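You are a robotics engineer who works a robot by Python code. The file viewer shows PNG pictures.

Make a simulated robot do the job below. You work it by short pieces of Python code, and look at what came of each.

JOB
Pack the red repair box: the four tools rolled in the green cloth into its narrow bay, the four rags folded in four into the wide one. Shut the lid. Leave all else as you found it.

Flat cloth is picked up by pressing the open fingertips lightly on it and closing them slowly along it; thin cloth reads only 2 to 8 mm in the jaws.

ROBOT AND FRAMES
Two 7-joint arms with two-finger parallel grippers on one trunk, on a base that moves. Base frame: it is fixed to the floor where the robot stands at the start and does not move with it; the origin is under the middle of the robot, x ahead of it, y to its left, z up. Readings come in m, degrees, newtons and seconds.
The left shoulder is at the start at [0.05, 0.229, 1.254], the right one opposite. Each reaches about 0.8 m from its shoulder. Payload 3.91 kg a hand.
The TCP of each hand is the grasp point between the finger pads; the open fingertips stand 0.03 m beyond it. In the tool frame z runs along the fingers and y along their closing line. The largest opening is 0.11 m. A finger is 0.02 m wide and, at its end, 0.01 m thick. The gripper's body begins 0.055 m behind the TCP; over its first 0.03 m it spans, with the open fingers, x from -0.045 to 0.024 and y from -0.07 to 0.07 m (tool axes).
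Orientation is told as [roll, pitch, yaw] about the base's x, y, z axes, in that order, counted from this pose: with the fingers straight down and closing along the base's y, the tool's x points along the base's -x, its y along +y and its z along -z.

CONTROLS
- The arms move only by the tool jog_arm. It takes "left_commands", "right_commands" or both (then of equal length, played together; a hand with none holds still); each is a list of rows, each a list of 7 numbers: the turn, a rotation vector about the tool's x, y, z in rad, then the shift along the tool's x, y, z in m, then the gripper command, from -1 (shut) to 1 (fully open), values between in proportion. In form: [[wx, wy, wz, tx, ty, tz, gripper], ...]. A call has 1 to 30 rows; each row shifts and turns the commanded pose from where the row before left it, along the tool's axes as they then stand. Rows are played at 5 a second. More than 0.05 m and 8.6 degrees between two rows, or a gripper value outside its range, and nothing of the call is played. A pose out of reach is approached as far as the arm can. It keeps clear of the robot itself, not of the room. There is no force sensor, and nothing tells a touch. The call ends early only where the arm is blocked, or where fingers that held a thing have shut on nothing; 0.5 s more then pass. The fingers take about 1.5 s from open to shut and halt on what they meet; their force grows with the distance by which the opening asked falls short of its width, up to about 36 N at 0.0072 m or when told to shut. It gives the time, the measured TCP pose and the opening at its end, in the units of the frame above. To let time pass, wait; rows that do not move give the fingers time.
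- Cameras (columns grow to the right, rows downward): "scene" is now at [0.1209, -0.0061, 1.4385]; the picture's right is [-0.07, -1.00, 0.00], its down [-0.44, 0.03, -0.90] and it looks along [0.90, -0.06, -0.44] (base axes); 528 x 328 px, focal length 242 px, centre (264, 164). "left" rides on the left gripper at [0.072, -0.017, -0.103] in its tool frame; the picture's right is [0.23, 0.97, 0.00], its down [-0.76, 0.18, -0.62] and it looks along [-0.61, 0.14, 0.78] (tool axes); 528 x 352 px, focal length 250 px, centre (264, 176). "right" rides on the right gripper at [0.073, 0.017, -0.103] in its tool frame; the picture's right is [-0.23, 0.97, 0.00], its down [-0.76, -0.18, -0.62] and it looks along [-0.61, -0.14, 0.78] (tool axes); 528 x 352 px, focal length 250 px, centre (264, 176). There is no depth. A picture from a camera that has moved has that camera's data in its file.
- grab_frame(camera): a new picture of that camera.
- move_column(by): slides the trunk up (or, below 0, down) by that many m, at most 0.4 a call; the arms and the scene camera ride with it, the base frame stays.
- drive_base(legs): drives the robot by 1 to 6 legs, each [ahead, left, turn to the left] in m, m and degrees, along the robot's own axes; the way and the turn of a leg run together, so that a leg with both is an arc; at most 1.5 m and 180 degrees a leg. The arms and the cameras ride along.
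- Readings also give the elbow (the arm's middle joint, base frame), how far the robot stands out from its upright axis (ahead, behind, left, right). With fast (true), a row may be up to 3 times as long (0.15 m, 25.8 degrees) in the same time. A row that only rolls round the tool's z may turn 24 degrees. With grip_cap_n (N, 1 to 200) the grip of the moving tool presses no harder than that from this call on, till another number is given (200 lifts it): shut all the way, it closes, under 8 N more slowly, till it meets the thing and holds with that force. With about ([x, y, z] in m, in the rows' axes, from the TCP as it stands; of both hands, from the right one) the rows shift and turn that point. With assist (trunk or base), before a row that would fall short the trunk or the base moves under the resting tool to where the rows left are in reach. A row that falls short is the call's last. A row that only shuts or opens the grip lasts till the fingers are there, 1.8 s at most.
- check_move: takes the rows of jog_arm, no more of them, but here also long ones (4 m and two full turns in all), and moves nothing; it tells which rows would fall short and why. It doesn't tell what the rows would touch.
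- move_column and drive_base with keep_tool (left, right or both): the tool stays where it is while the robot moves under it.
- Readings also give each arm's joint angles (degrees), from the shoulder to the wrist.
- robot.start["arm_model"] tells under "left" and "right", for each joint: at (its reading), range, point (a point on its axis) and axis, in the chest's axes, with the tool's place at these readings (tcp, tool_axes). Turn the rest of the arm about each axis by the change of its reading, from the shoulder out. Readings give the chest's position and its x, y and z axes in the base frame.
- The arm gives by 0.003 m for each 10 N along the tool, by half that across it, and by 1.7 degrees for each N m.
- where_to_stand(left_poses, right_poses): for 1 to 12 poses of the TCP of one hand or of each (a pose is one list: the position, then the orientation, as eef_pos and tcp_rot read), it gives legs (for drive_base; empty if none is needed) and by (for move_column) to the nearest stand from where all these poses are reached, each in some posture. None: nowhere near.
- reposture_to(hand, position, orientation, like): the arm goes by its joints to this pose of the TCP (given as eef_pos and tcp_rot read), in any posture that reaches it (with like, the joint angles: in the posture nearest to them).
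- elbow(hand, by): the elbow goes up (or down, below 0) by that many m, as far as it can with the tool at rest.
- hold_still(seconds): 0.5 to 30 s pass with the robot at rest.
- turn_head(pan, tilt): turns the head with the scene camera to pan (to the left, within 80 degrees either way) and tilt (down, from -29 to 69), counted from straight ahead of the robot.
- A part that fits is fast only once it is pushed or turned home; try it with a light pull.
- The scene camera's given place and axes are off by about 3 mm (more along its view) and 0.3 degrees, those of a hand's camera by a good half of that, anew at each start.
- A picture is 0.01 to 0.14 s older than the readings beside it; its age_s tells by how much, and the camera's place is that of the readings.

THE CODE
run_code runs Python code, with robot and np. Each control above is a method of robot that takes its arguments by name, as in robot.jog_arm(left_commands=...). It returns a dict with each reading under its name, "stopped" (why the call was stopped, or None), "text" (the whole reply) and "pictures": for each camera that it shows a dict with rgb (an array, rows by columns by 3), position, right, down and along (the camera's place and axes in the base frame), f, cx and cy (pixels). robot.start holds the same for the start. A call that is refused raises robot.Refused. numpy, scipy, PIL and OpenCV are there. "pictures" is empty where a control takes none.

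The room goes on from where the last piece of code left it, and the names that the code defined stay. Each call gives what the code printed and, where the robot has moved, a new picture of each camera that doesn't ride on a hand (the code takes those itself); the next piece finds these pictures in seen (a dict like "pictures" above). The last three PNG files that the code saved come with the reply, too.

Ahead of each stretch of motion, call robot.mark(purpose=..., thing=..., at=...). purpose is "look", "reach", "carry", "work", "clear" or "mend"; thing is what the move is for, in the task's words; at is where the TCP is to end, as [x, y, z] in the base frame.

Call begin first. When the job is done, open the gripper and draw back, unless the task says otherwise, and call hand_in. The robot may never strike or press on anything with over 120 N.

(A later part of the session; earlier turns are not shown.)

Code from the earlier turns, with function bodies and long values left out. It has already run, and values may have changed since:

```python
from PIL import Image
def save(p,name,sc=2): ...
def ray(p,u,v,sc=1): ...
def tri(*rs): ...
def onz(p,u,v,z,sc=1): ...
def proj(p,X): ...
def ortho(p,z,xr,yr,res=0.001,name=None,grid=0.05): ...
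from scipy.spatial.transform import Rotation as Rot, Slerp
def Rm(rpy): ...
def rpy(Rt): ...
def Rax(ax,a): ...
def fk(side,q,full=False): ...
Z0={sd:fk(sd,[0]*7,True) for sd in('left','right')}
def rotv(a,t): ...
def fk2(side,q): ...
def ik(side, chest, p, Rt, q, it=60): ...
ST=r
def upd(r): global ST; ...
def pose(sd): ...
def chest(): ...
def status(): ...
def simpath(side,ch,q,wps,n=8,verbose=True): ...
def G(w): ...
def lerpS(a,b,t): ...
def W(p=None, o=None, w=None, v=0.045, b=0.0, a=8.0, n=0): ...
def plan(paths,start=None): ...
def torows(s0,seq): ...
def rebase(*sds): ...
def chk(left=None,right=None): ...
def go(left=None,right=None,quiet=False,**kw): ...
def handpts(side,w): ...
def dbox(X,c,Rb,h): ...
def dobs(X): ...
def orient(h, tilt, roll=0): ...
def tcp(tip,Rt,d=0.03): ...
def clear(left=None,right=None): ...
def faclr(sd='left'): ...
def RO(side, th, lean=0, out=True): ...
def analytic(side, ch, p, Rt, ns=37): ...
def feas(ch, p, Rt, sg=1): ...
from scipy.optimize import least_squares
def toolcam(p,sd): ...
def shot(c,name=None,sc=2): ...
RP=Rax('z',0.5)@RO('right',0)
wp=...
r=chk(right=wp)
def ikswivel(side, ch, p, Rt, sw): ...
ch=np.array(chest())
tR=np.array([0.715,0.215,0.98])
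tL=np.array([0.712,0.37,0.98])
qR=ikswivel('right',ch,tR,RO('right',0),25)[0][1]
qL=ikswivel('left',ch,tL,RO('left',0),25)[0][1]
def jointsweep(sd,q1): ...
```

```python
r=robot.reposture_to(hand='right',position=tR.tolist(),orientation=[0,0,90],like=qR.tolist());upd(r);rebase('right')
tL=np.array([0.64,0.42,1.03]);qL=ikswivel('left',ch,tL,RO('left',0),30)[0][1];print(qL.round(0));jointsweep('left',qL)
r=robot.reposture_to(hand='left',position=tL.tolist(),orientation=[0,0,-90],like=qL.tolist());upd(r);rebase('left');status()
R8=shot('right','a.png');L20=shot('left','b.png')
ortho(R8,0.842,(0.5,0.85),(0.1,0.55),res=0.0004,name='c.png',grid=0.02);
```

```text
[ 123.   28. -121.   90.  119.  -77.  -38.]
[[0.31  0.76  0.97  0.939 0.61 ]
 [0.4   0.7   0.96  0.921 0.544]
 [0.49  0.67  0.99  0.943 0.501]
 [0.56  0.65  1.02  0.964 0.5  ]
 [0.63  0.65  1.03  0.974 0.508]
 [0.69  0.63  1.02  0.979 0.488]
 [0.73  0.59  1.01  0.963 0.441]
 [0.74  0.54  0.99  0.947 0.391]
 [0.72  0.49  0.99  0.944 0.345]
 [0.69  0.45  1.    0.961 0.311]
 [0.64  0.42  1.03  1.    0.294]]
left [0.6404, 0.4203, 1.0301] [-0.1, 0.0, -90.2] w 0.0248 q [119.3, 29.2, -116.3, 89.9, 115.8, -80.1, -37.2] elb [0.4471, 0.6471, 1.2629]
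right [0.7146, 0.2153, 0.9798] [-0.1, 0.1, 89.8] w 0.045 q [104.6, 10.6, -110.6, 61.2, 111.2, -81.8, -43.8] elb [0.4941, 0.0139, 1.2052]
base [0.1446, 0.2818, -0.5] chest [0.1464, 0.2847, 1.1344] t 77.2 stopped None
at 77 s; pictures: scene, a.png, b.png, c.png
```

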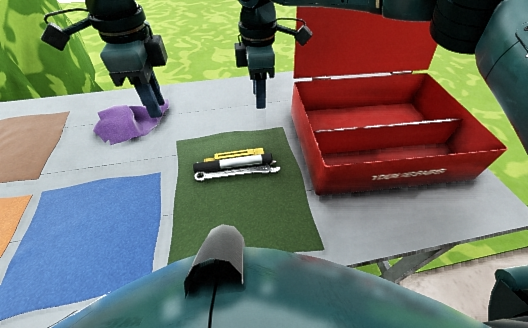

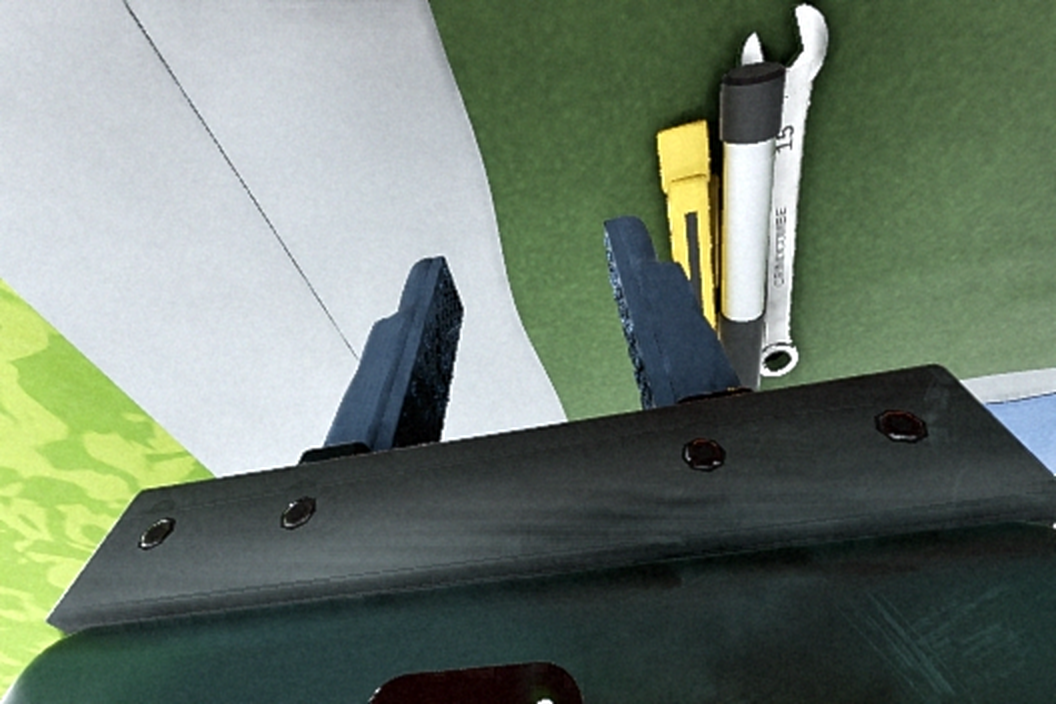

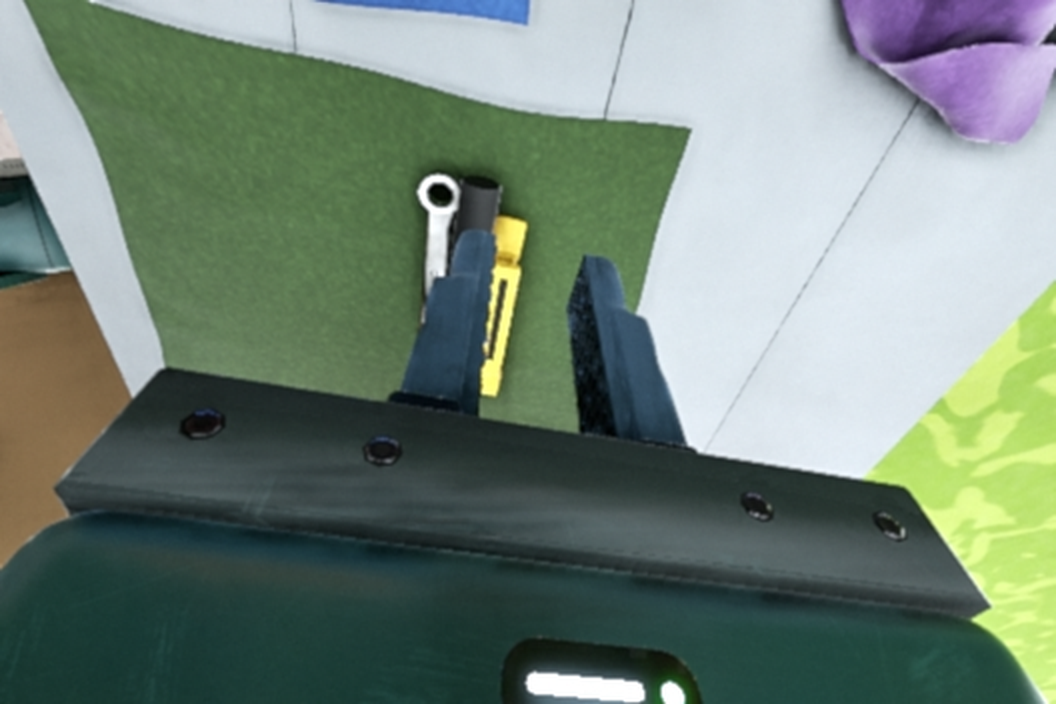

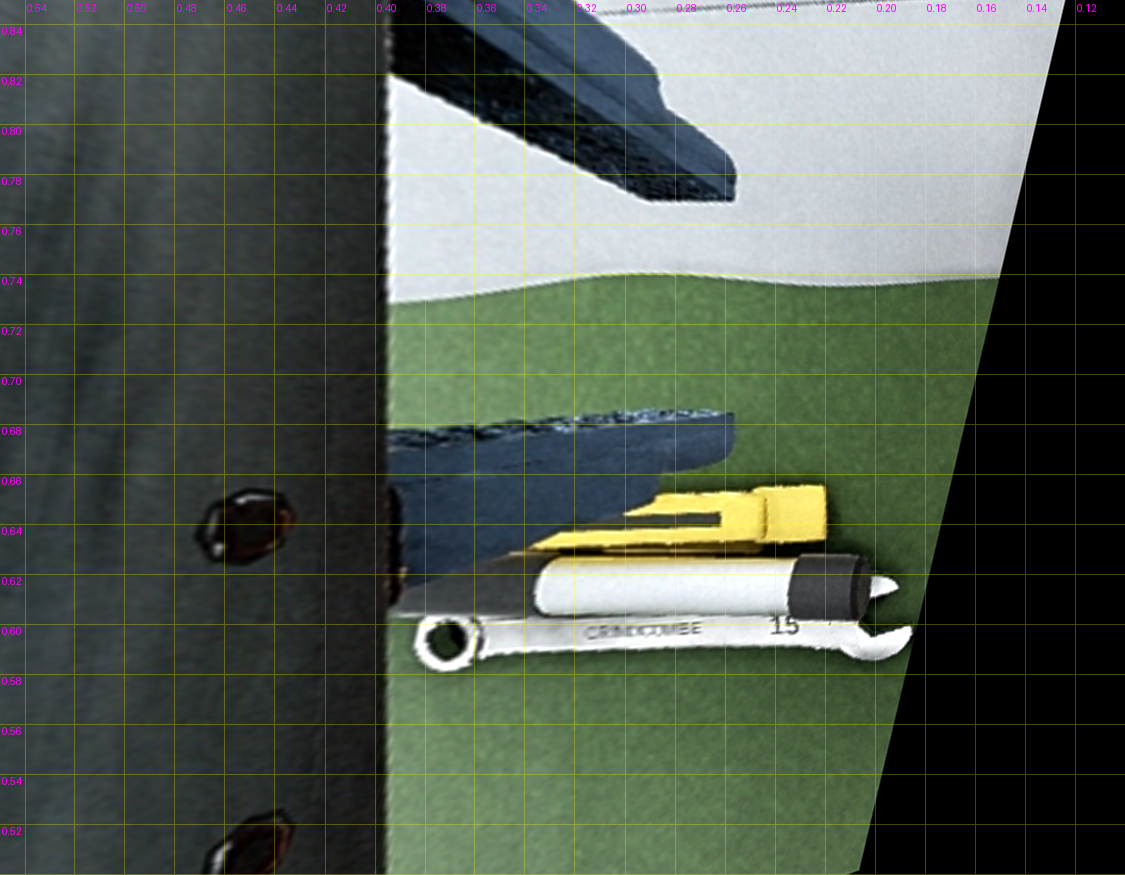

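```python
RL0,RR0=RO('left',0),RO('right',0)
yl,yr=0.365,0.215
wl=[W([0.711,yl,0.91],RL0,0.03,b=0.02),W([0.711,yl,0.878],b=0.003),W([0.711,yl,0.873],v=0.006)]
wr=[W([0.714,yr,0.91],RR0,0.03),W([0.714,yr,0.878]),W([0.714,yr,0.873])]
chk(wl,wr)
go(wl,wr)
go([W([0.711,yl,0.868],v=0.003)],[W([0.714,yr,0.868])])
R9=shot('right','a.png');L21=shot('left','b.png')
```

```text
rows 5 | every row is in reach
left rows 5 [0.7104 0.3651 0.8722] [0.2, 0.1, -90.1] err mm [-0.6  0.1 -0.8] deg 0.2 w 0.0307 q [97.8, 11.9, -120.0, 64.4, 110.1, -68.4, -43.0] elb [0.504, 0.5581, 1.1661] cz 1.134 t 78.7
right rows 5 [0.7146 0.2147 0.8728] [0.0, 0.2, 90.1] err mm [ 0.6 -0.3 -0.2] deg 0.2 w 0.0301 q [94.2, 9.4, -113.9, 59.7, 105.7, -72.5, -43.6] elb [0.5028, 0.02, 1.1491] cz 1.134 t 78.7
left rows 2 [0.711  0.3652 0.8695] [0.1, 0.2, -89.9] err mm [0.  0.2 1.5] deg 0.2 w 0.0279 q [97.3, 11.7, -119.8, 63.7, 109.9, -68.5, -43.0] elb [0.5038, 0.557, 1.163] cz 1.134 t 80.5
right rows 2 [0.7143 0.2149 0.8688] [-0.1, 0.1, 90.1] err mm [ 0.3 -0.1  0.8] deg 0.2 w 0.0301 q [93.7, 9.3, -113.9, 59.5, 105.4, -72.1, -43.6] elb [0.5031, 0.0199, 1.1461] cz 1.134 t 80.5
at 81 s; pictures: scene, a.png, b.png
```

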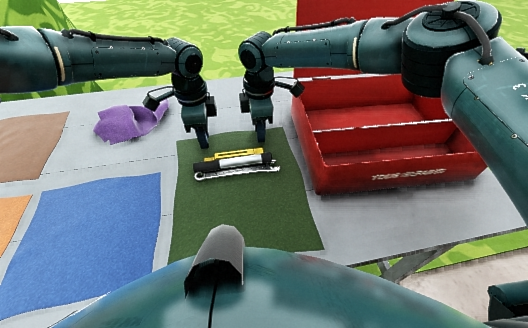

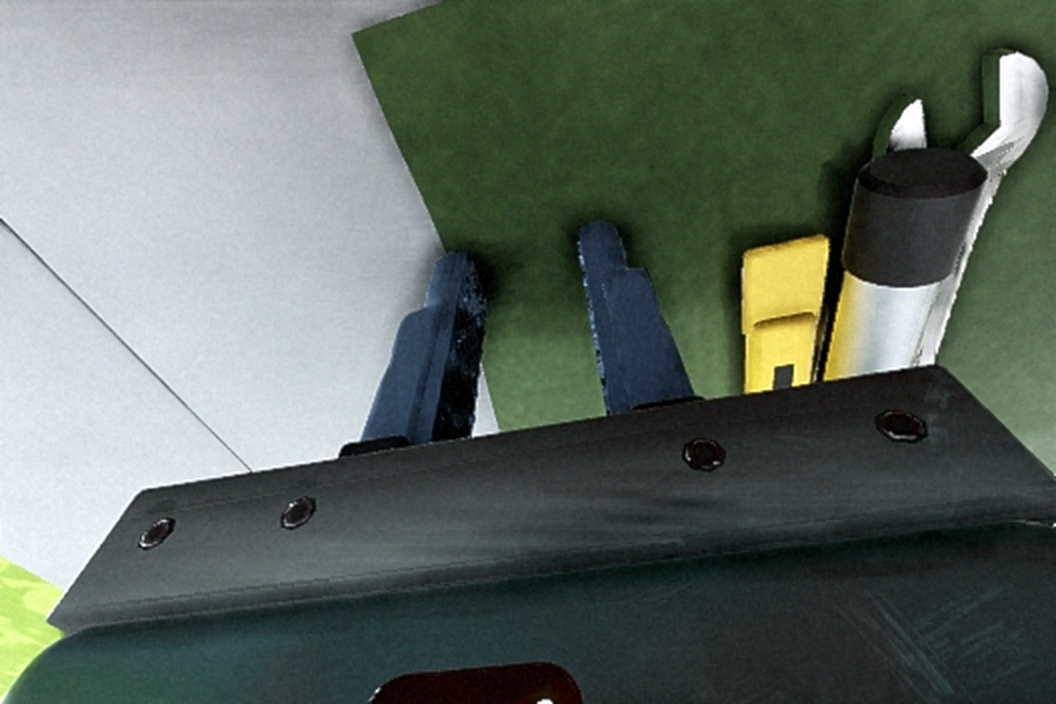

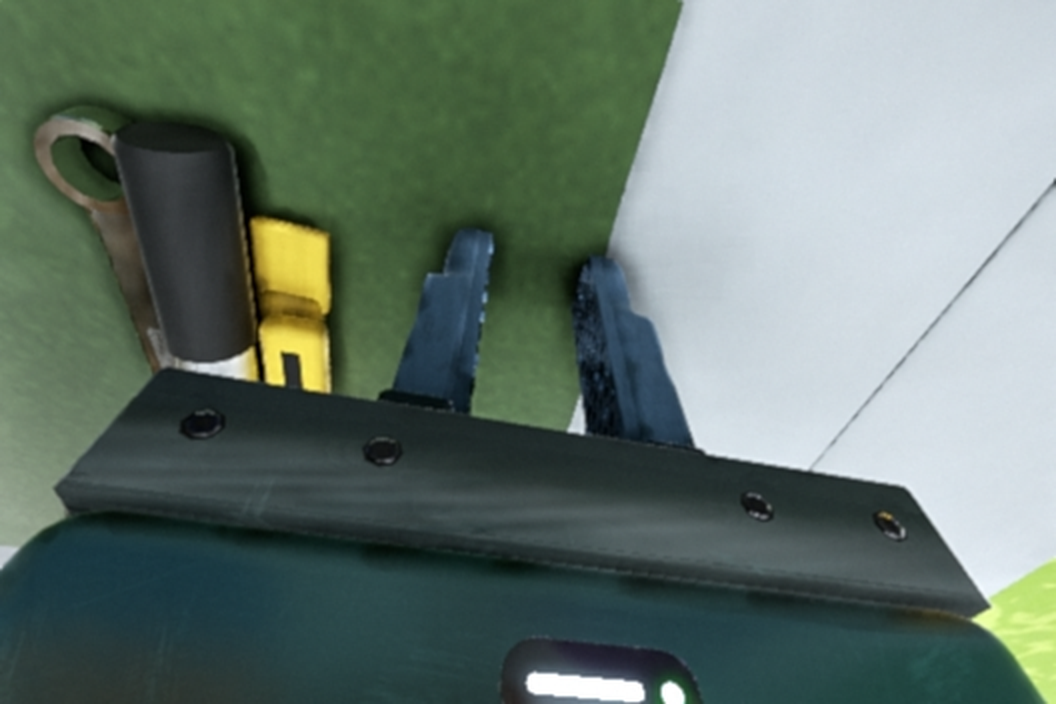

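```python
robot.mark(purpose="work",thing="green cloth: pinch the far edge and fold it over the tools",at=[0.59,0.29,0.90])
go([W([0.707,yl,0.868],w=0.013,n=4),W(w=0.0)],[W([0.710,yr,0.8675],w=0.013),W(w=0.0)],grip_cap_n=20)
R9=shot('right','a.png');L21=shot('left','b.png')
```

```text
left rows 5 [0.7065 0.3651 0.8695] [0.2, 0.0, -89.9] err mm [-0.5  0.1  1.5] deg 0.2 w 0.0022 q [97.5, 12.5, -119.8, 65.5, 109.4, -68.0, -42.0] elb [0.504, 0.561, 1.165] cz 1.1344 t 82.4
right rows 5 [0.7102 0.2151 0.8687] [0.2, -0.2, 90.1] err mm [0.2 0.1 1.2] deg 0.3 w 0.0022 q [93.7, 9.9, -113.6, 60.7, 105.4, -72.1, -43.1] elb [0.5021, 0.017, 1.1461] cz 1.1344 t 82.4
at 82 s; pictures: scene, a.png, b.png
```

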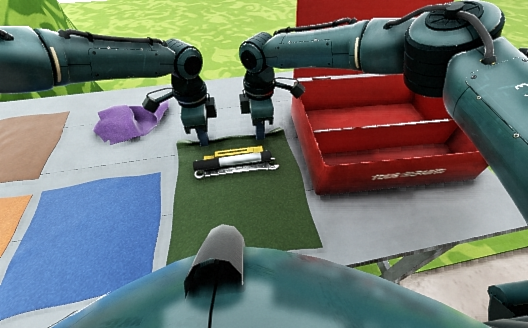

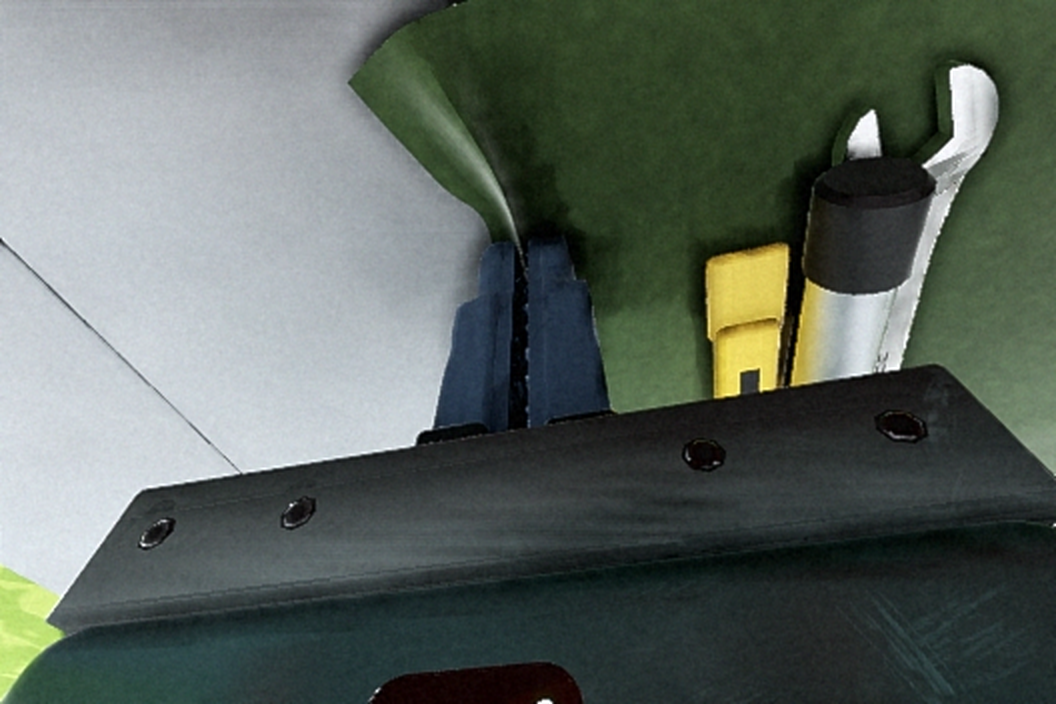

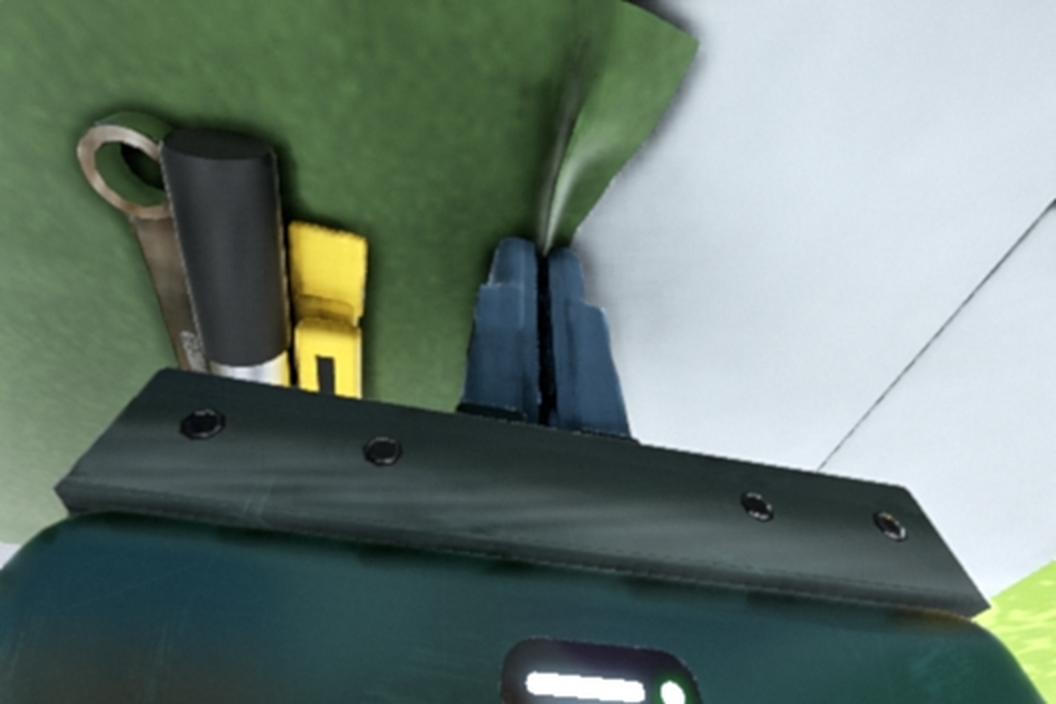

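```python
def both(lst,yl=None,yr=None,dxr=0.0):
    # lst of (x,z,theta,w,kw) for fingertip centre
    L_=[];R_=[]
    for x,z,th,w,kw in lst:
        a,b=RO('left',th),RO('right',th)
        L_.append(W(tcp([x,yl,z],a),a,w,**kw));R_.append(W(tcp([x+dxr,yr,z],b),b,w,**kw))
    return L_,R_
wl,wr=both([(0.69,0.878,-8,None,dict(v=0.015,b=0.015)),(0.648,0.908,-22,None,dict(v=0.015,b=0.02)),(0.605,0.895,-38,None,dict(v=0.015))],yl,yr,0.003)
clear(wl,wr);r=chk(wl,wr)
if 'every row' in r['text']:
    go(wl,wr)
    R9=shot('right','a.png');L21=shot('left','b.png');P6=shot('scene','c.png',3)
```

```text
left box clr 0.196 at row 9/11 body over table 0.085 tips 0.0097
right box clr 0.028 at row 0/11 body over table 0.085 tips 0.0093
rows 11 | every row is in reach
left rows 11 [0.5861 0.3635 0.9189] [38.1, -0.3, -89.8] err mm [-0.4 -1.5  0.3] deg 0.4 w 0.0022 q [114.7, 20.8, -128.7, 125.3, 51.5, -65.1, 28.6] elb [0.4721, 0.606, 1.246] cz 1.1334 t 85.1
right rows 11 [0.59   0.2154 0.9194] [-37.8, -0.4, 90.2] err mm [0.5 0.4 0.8] deg 0.5 w 0.0022 q [112.9, 19.4, -126.1, 122.7, 52.7, -65.4, 25.9] elb [0.4719, -0.035, 1.2381] cz 1.1334 t 85.1
at 86 s; pictures: scene, a.png, b.png, c.png
```

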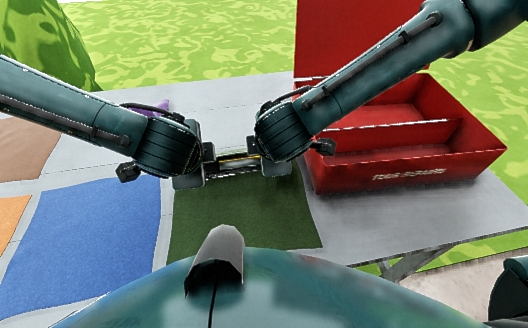

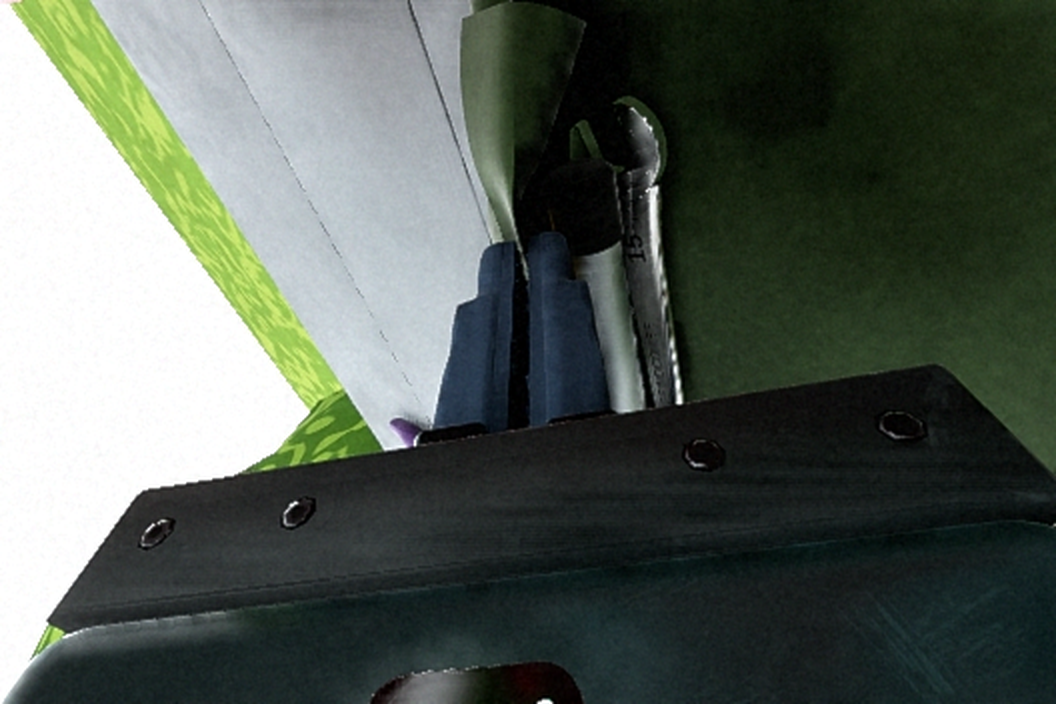

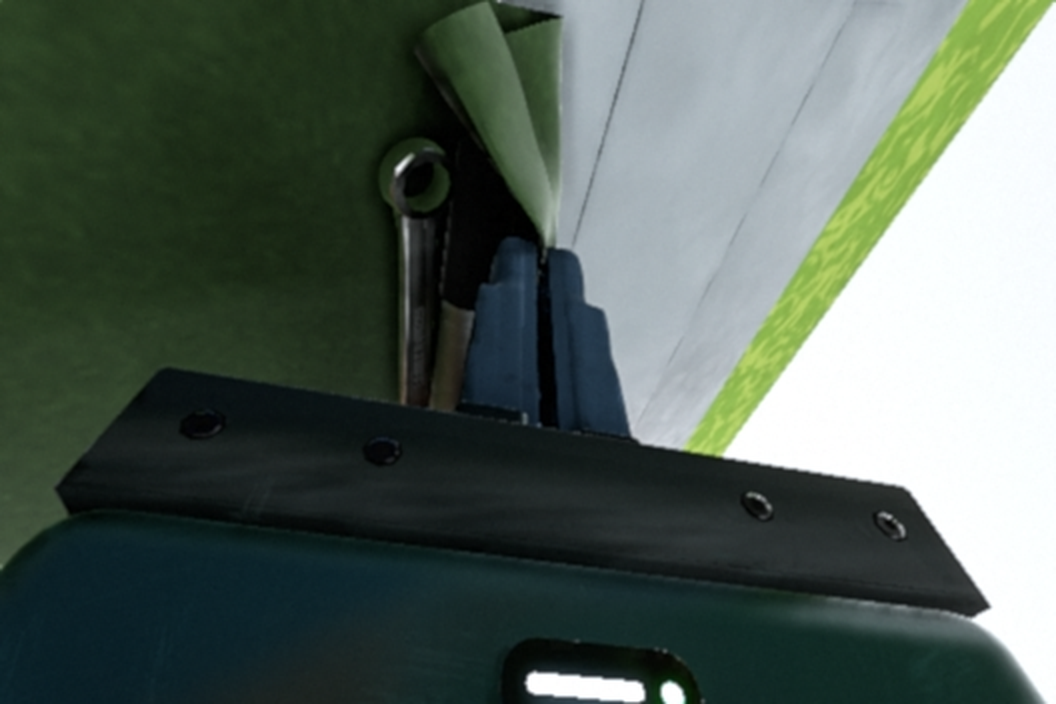

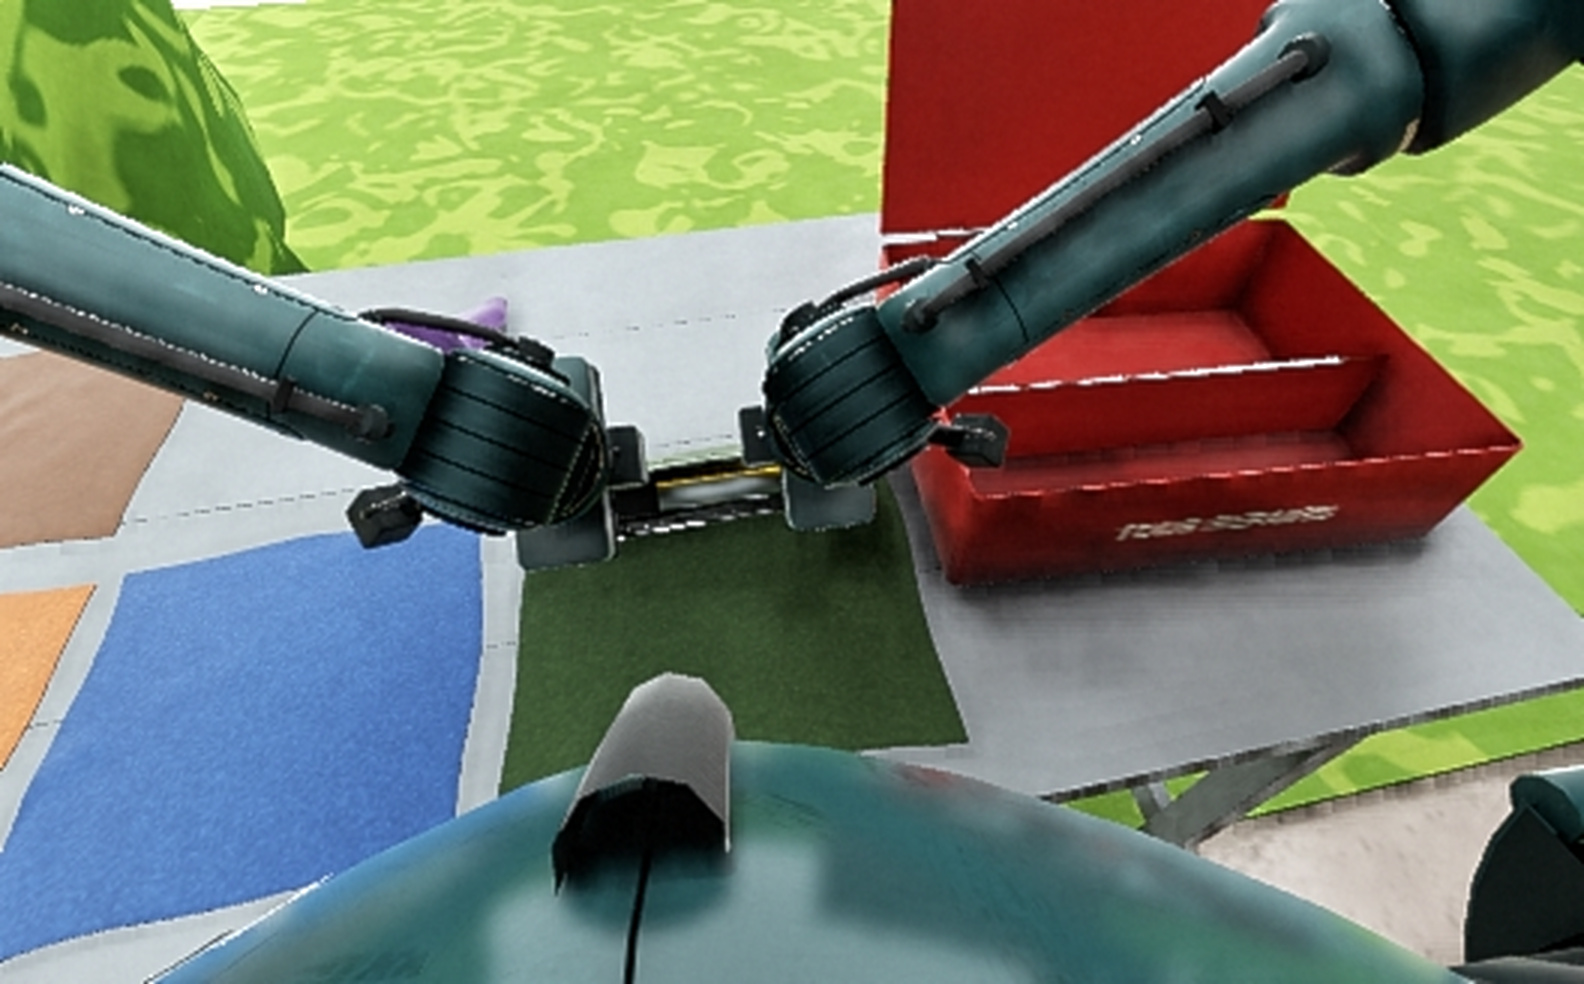

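```python
def saveg(p,name,sc=2,gam=0.6):
    a=(255*(p['rgb']/255.)**gam).astype('u1');Image.fromarray(a).resize((a.shape[1]*sc,a.shape[0]*sc),Image.LANCZOS).save(name)
def look(gam=0.65):
    global Lc,Rc,Sc
    Lc=shot('left');Rc=shot('right');Sc=shot('scene')
    saveg(Lc,'a.png',2,gam);saveg(Rc,'b.png',2,gam);saveg(Sc,'c.png',3,0.8)
wl,wr=both([(0.58,0.882,-43,None,dict(v=0.012,b=0.01)),(0.568,0.866,-45,None,dict(v=0.012))],yl,yr,0.003)
go(wl,wr);look()
```

```text
left rows 5 [0.5466 0.363  0.8877] [45.3, -0.7, -90.0] err mm [-0.2 -2.   0.5] deg 0.8 w 0.0022 q [107.4, 16.5, -132.1, 132.3, 35.4, -77.8, 43.7] elb [0.4898, 0.585, 1.2111] cz 1.1333 t 87.1
right rows 5 [0.5495 0.2154 0.8881] [-44.9, -0.5, 90.6] err mm [-0.3  0.4  0.9] deg 0.8 w 0.0022 q [106.9, 14.9, -130.4, 130.2, 36.7, -76.8, 41.5] elb [0.488, -0.0121, 1.209] cz 1.1333 t 87.1
at 87 s; pictures: scene, a.png, b.png, c.png
```

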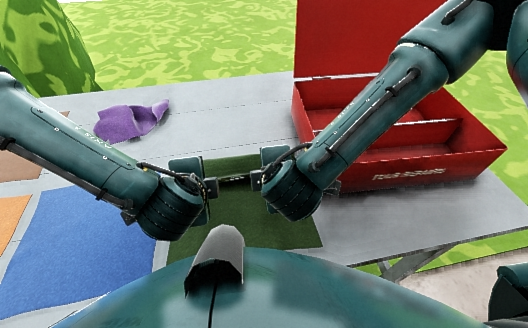

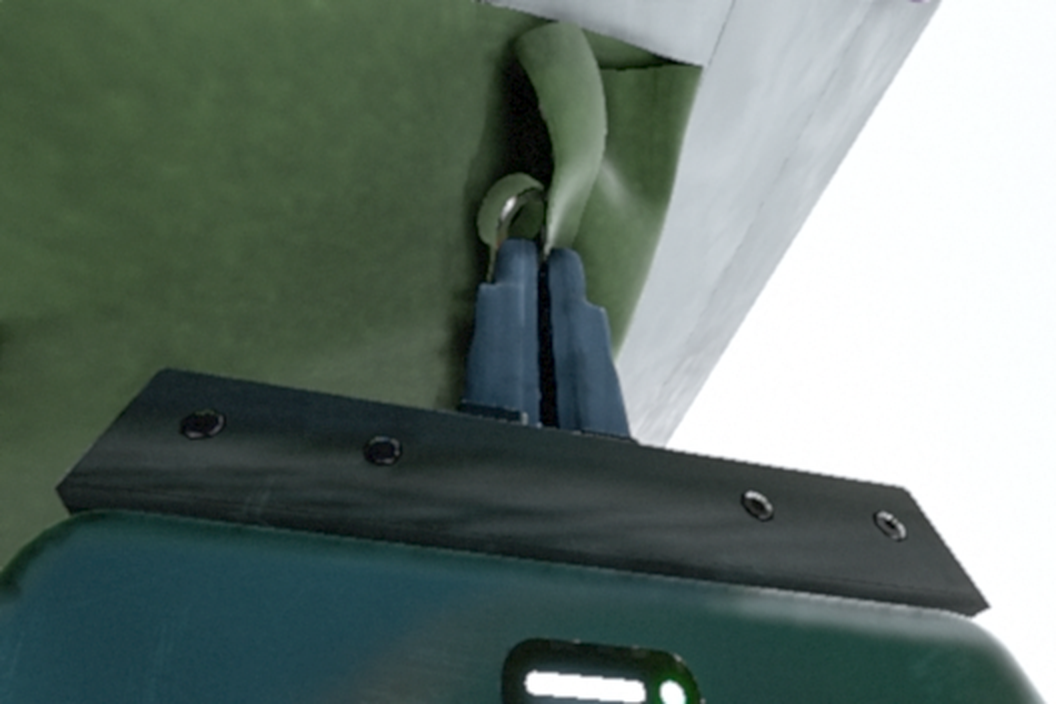

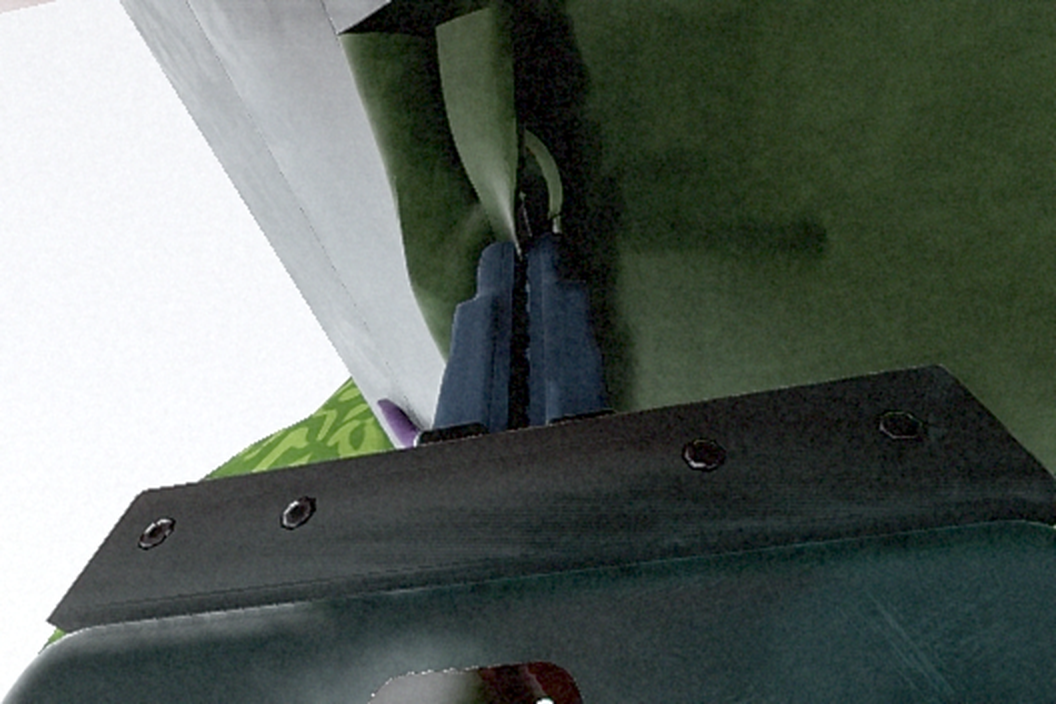

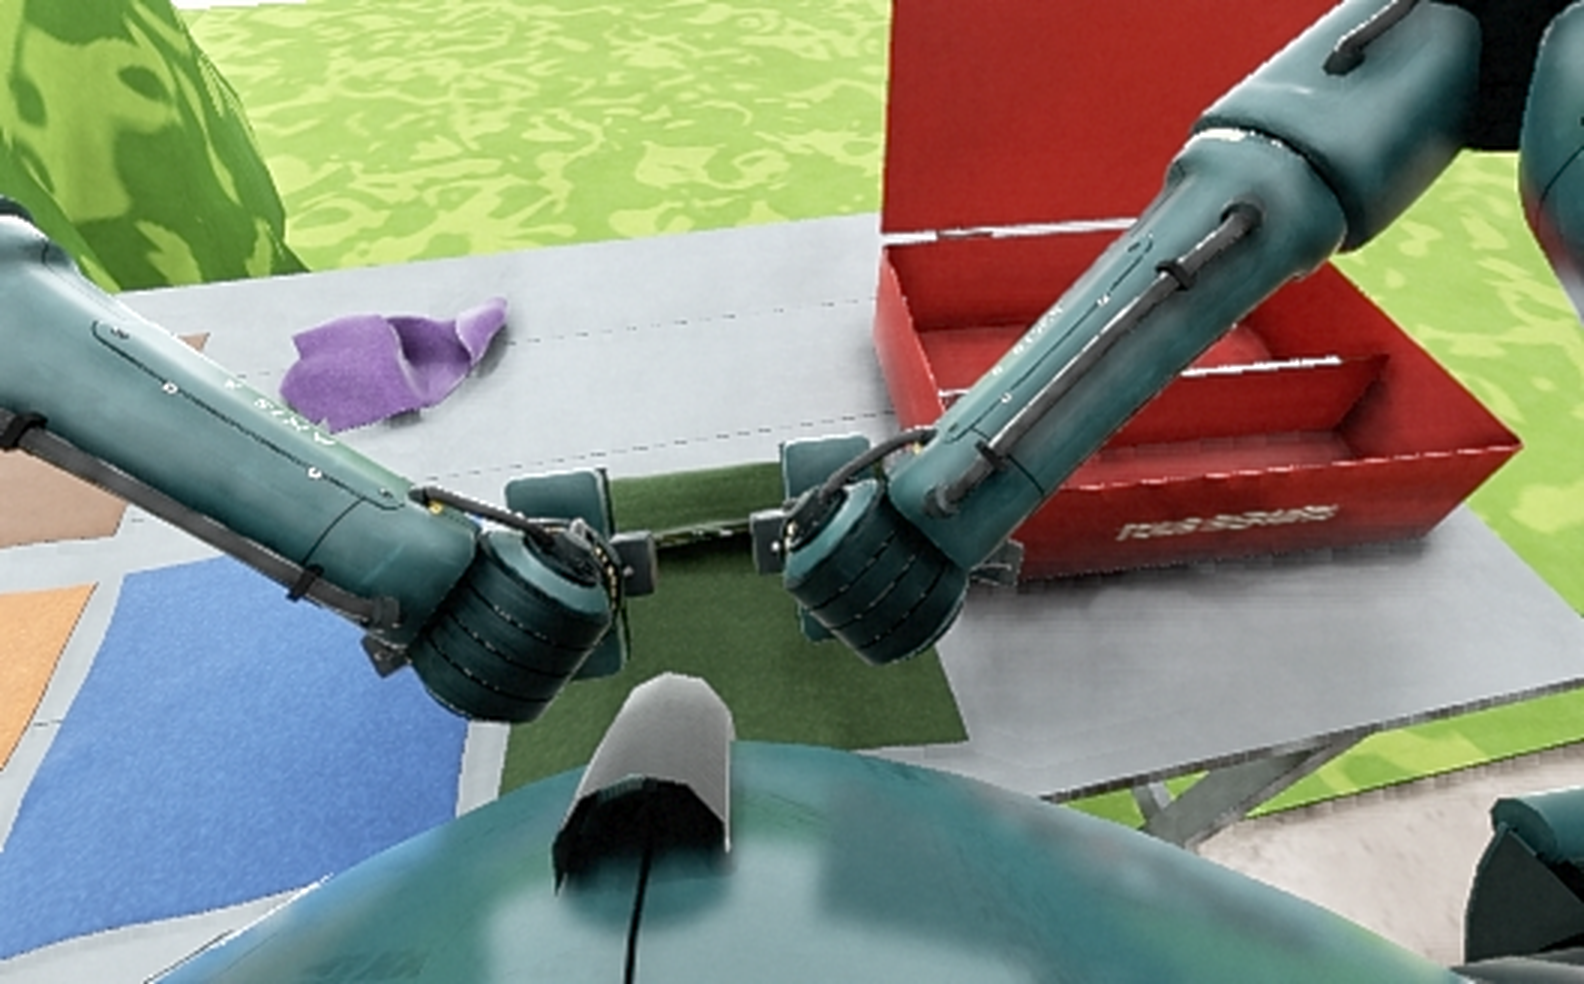

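```python
wl,wr=both([(0.566,0.866,-45,0.022,dict(n=2)),(0.548,0.895,-40,0.04,dict(v=0.02,b=0.015)),(0.60,0.925,0,0.085,dict())],yl,yr,0.003)
go(wl,wr);look()
```

```text
left rows 9 [0.5998 0.3651 0.955 ] [0.1, -0.1, -89.9] err mm [-0.2  0.1 -0. ] deg 0.2 w 0.0853 q [112.1, 24.3, -116.1, 98.6, 108.3, -71.4, -22.7] elb [0.471, 0.6221, 1.234] cz 1.1329 t 90.3
right rows 9 [0.6043 0.214  0.955 ] [0.0, -0.1, 89.9] err mm [ 1.3 -1.  -0. ] deg 0.1 w 0.0853 q [110.4, 21.5, -114.2, 95.6, 108.1, -72.5, -23.2] elb [0.4729, -0.0439, 1.228] cz 1.1329 t 90.3
at 90 s; pictures: scene, a.png, b.png, c.png
```

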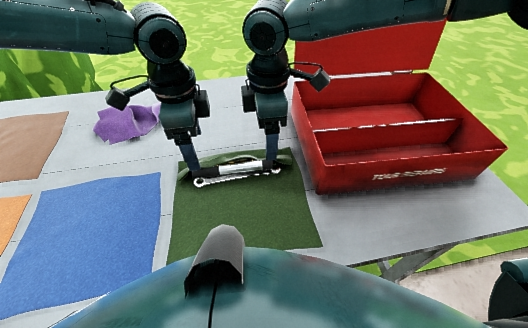

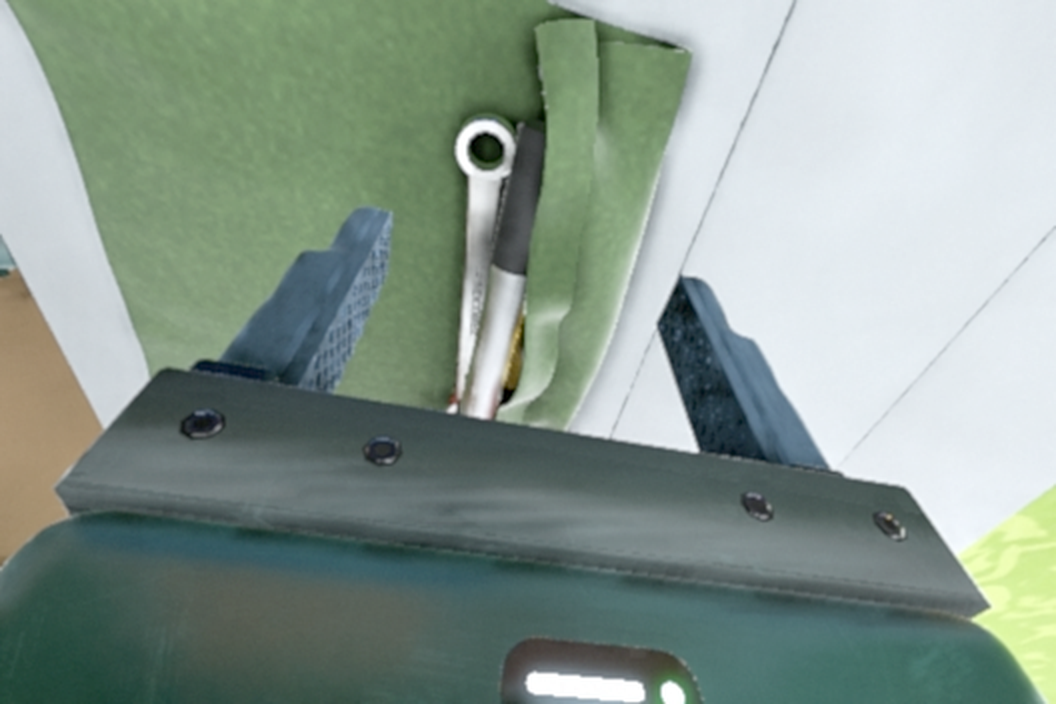

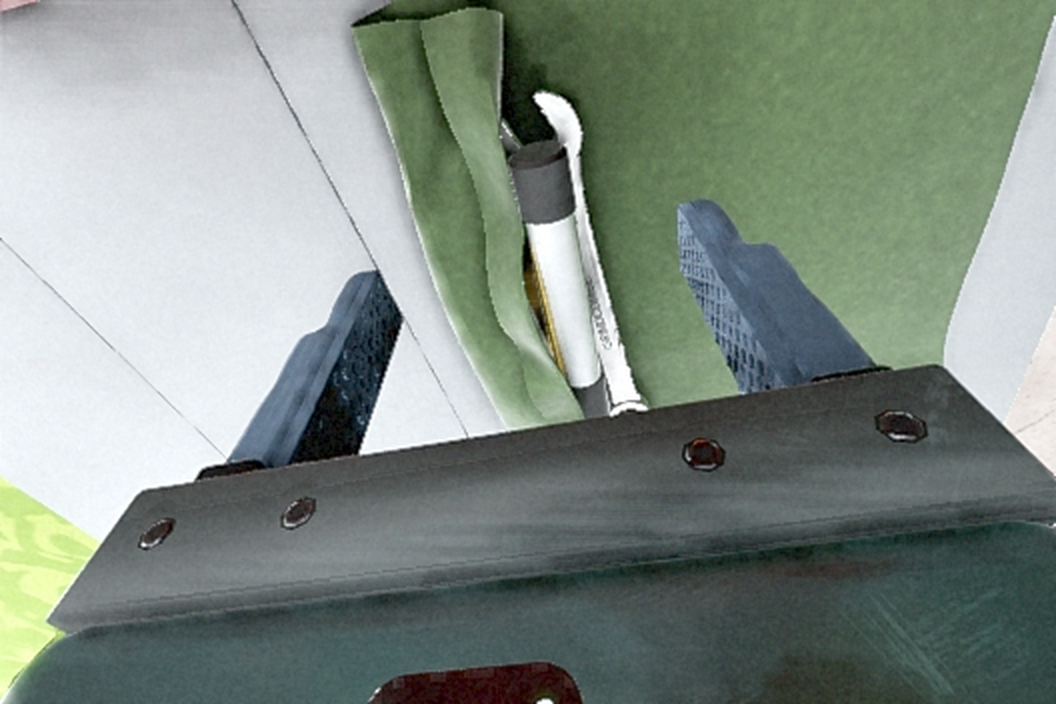

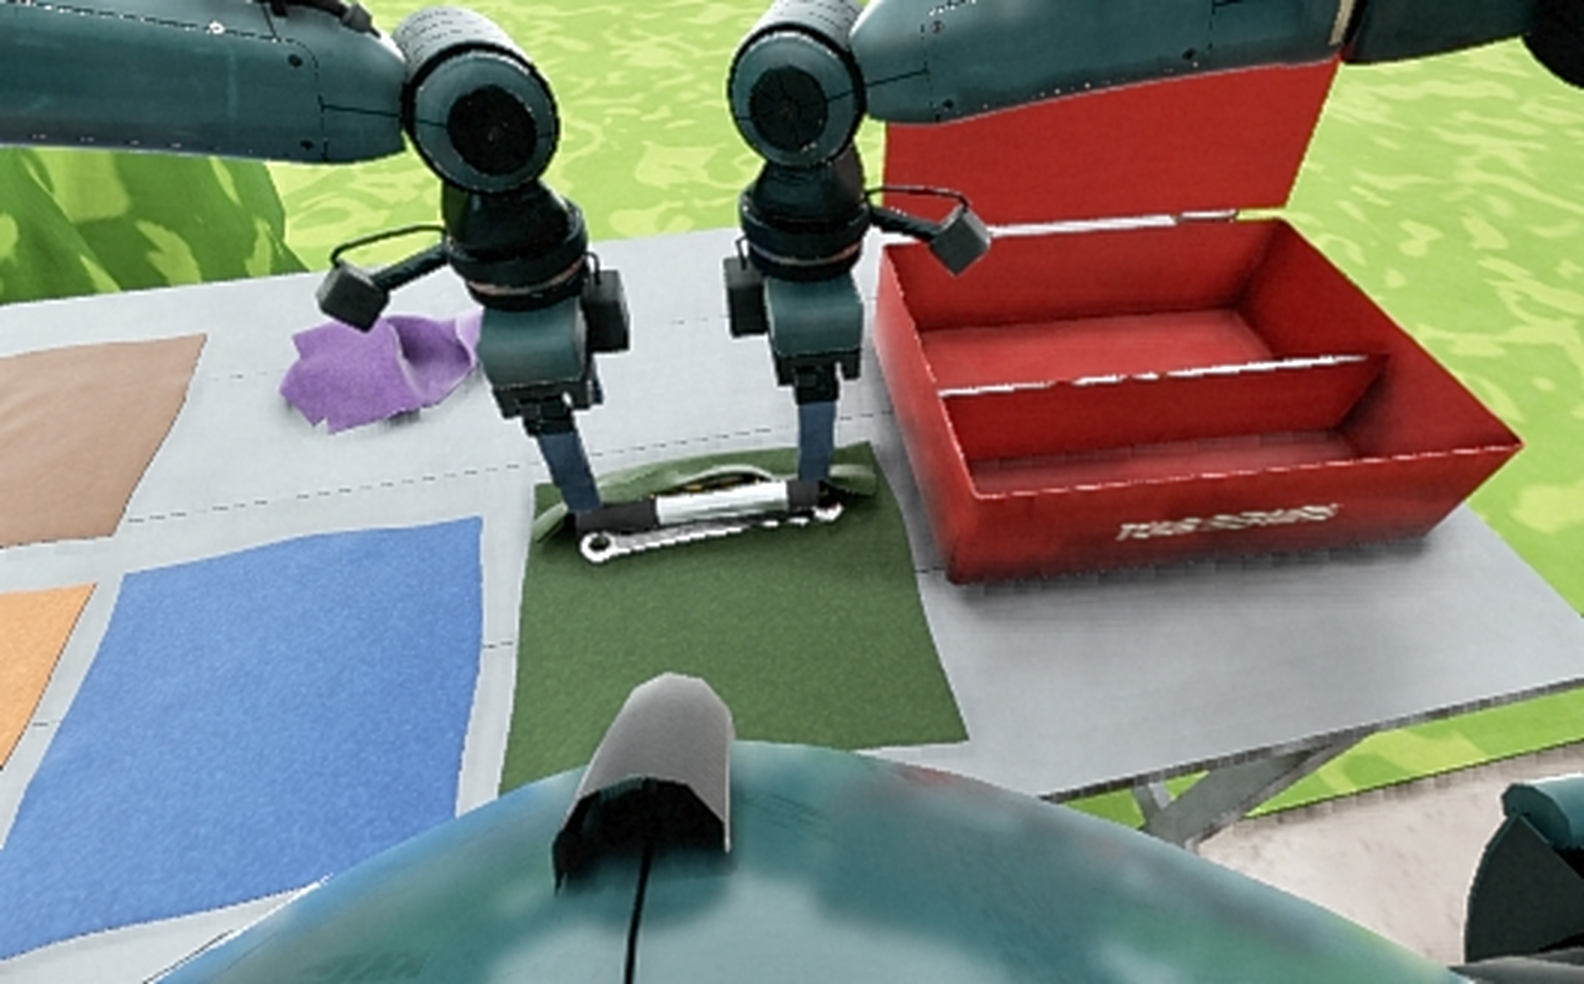

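```python
robot.mark(purpose="reach",thing="green cloth, near edge",at=[0.42,0.29,0.87])
wl,wr=both([(0.425,0.885,0,0.026,dict())],yl,yr)
r=chk(*both([(0.425,0.885,0,0.026,dict()),(0.41,0.838,0,0.026,dict()),(0.44,0.92,0,0.0,dict()),(0.58,1.0,0,0.0,dict()),(0.68,0.95,0,0.0,dict()),(0.74,0.86,5,0.0,dict())],yl,yr))
if 'every row' in r['text']:
    go(wl,wr);look()
    a=ortho(Lc,0.841,(0.32,0.7),(0.12,0.48),res=0.0005,name='a.png',grid=0.02);a=ortho(Rc,0.841,(0.32,0.7),(0.12,0.48),res=0.0005,name='b.png',grid=0.02)
```

```text
rows 19 | every row is in reach
left rows 5 [0.4248 0.3649 0.9146] [0.0, -0.2, -89.9] err mm [-0.2 -0.1 -0.4] deg 0.2 w 0.0502 q [114.8, 25.3, -119.7, 134.6, 94.1, -61.4, 13.0] elb [0.4641, 0.6278, 1.2461] cz 1.1346 t 91.9
right rows 5 [0.4259 0.2136 0.9153] [-0.1, 0.0, 90.0] err mm [ 0.9 -1.4  0.3] deg 0.1 w 0.0502 q [114.3, 22.4, -118.5, 132.6, 95.0, -61.6, 12.9] elb [0.4651, -0.0489, 1.2461] cz 1.1346 t 91.9
at 92 s; pictures: scene, c.png, a.png, b.png
```

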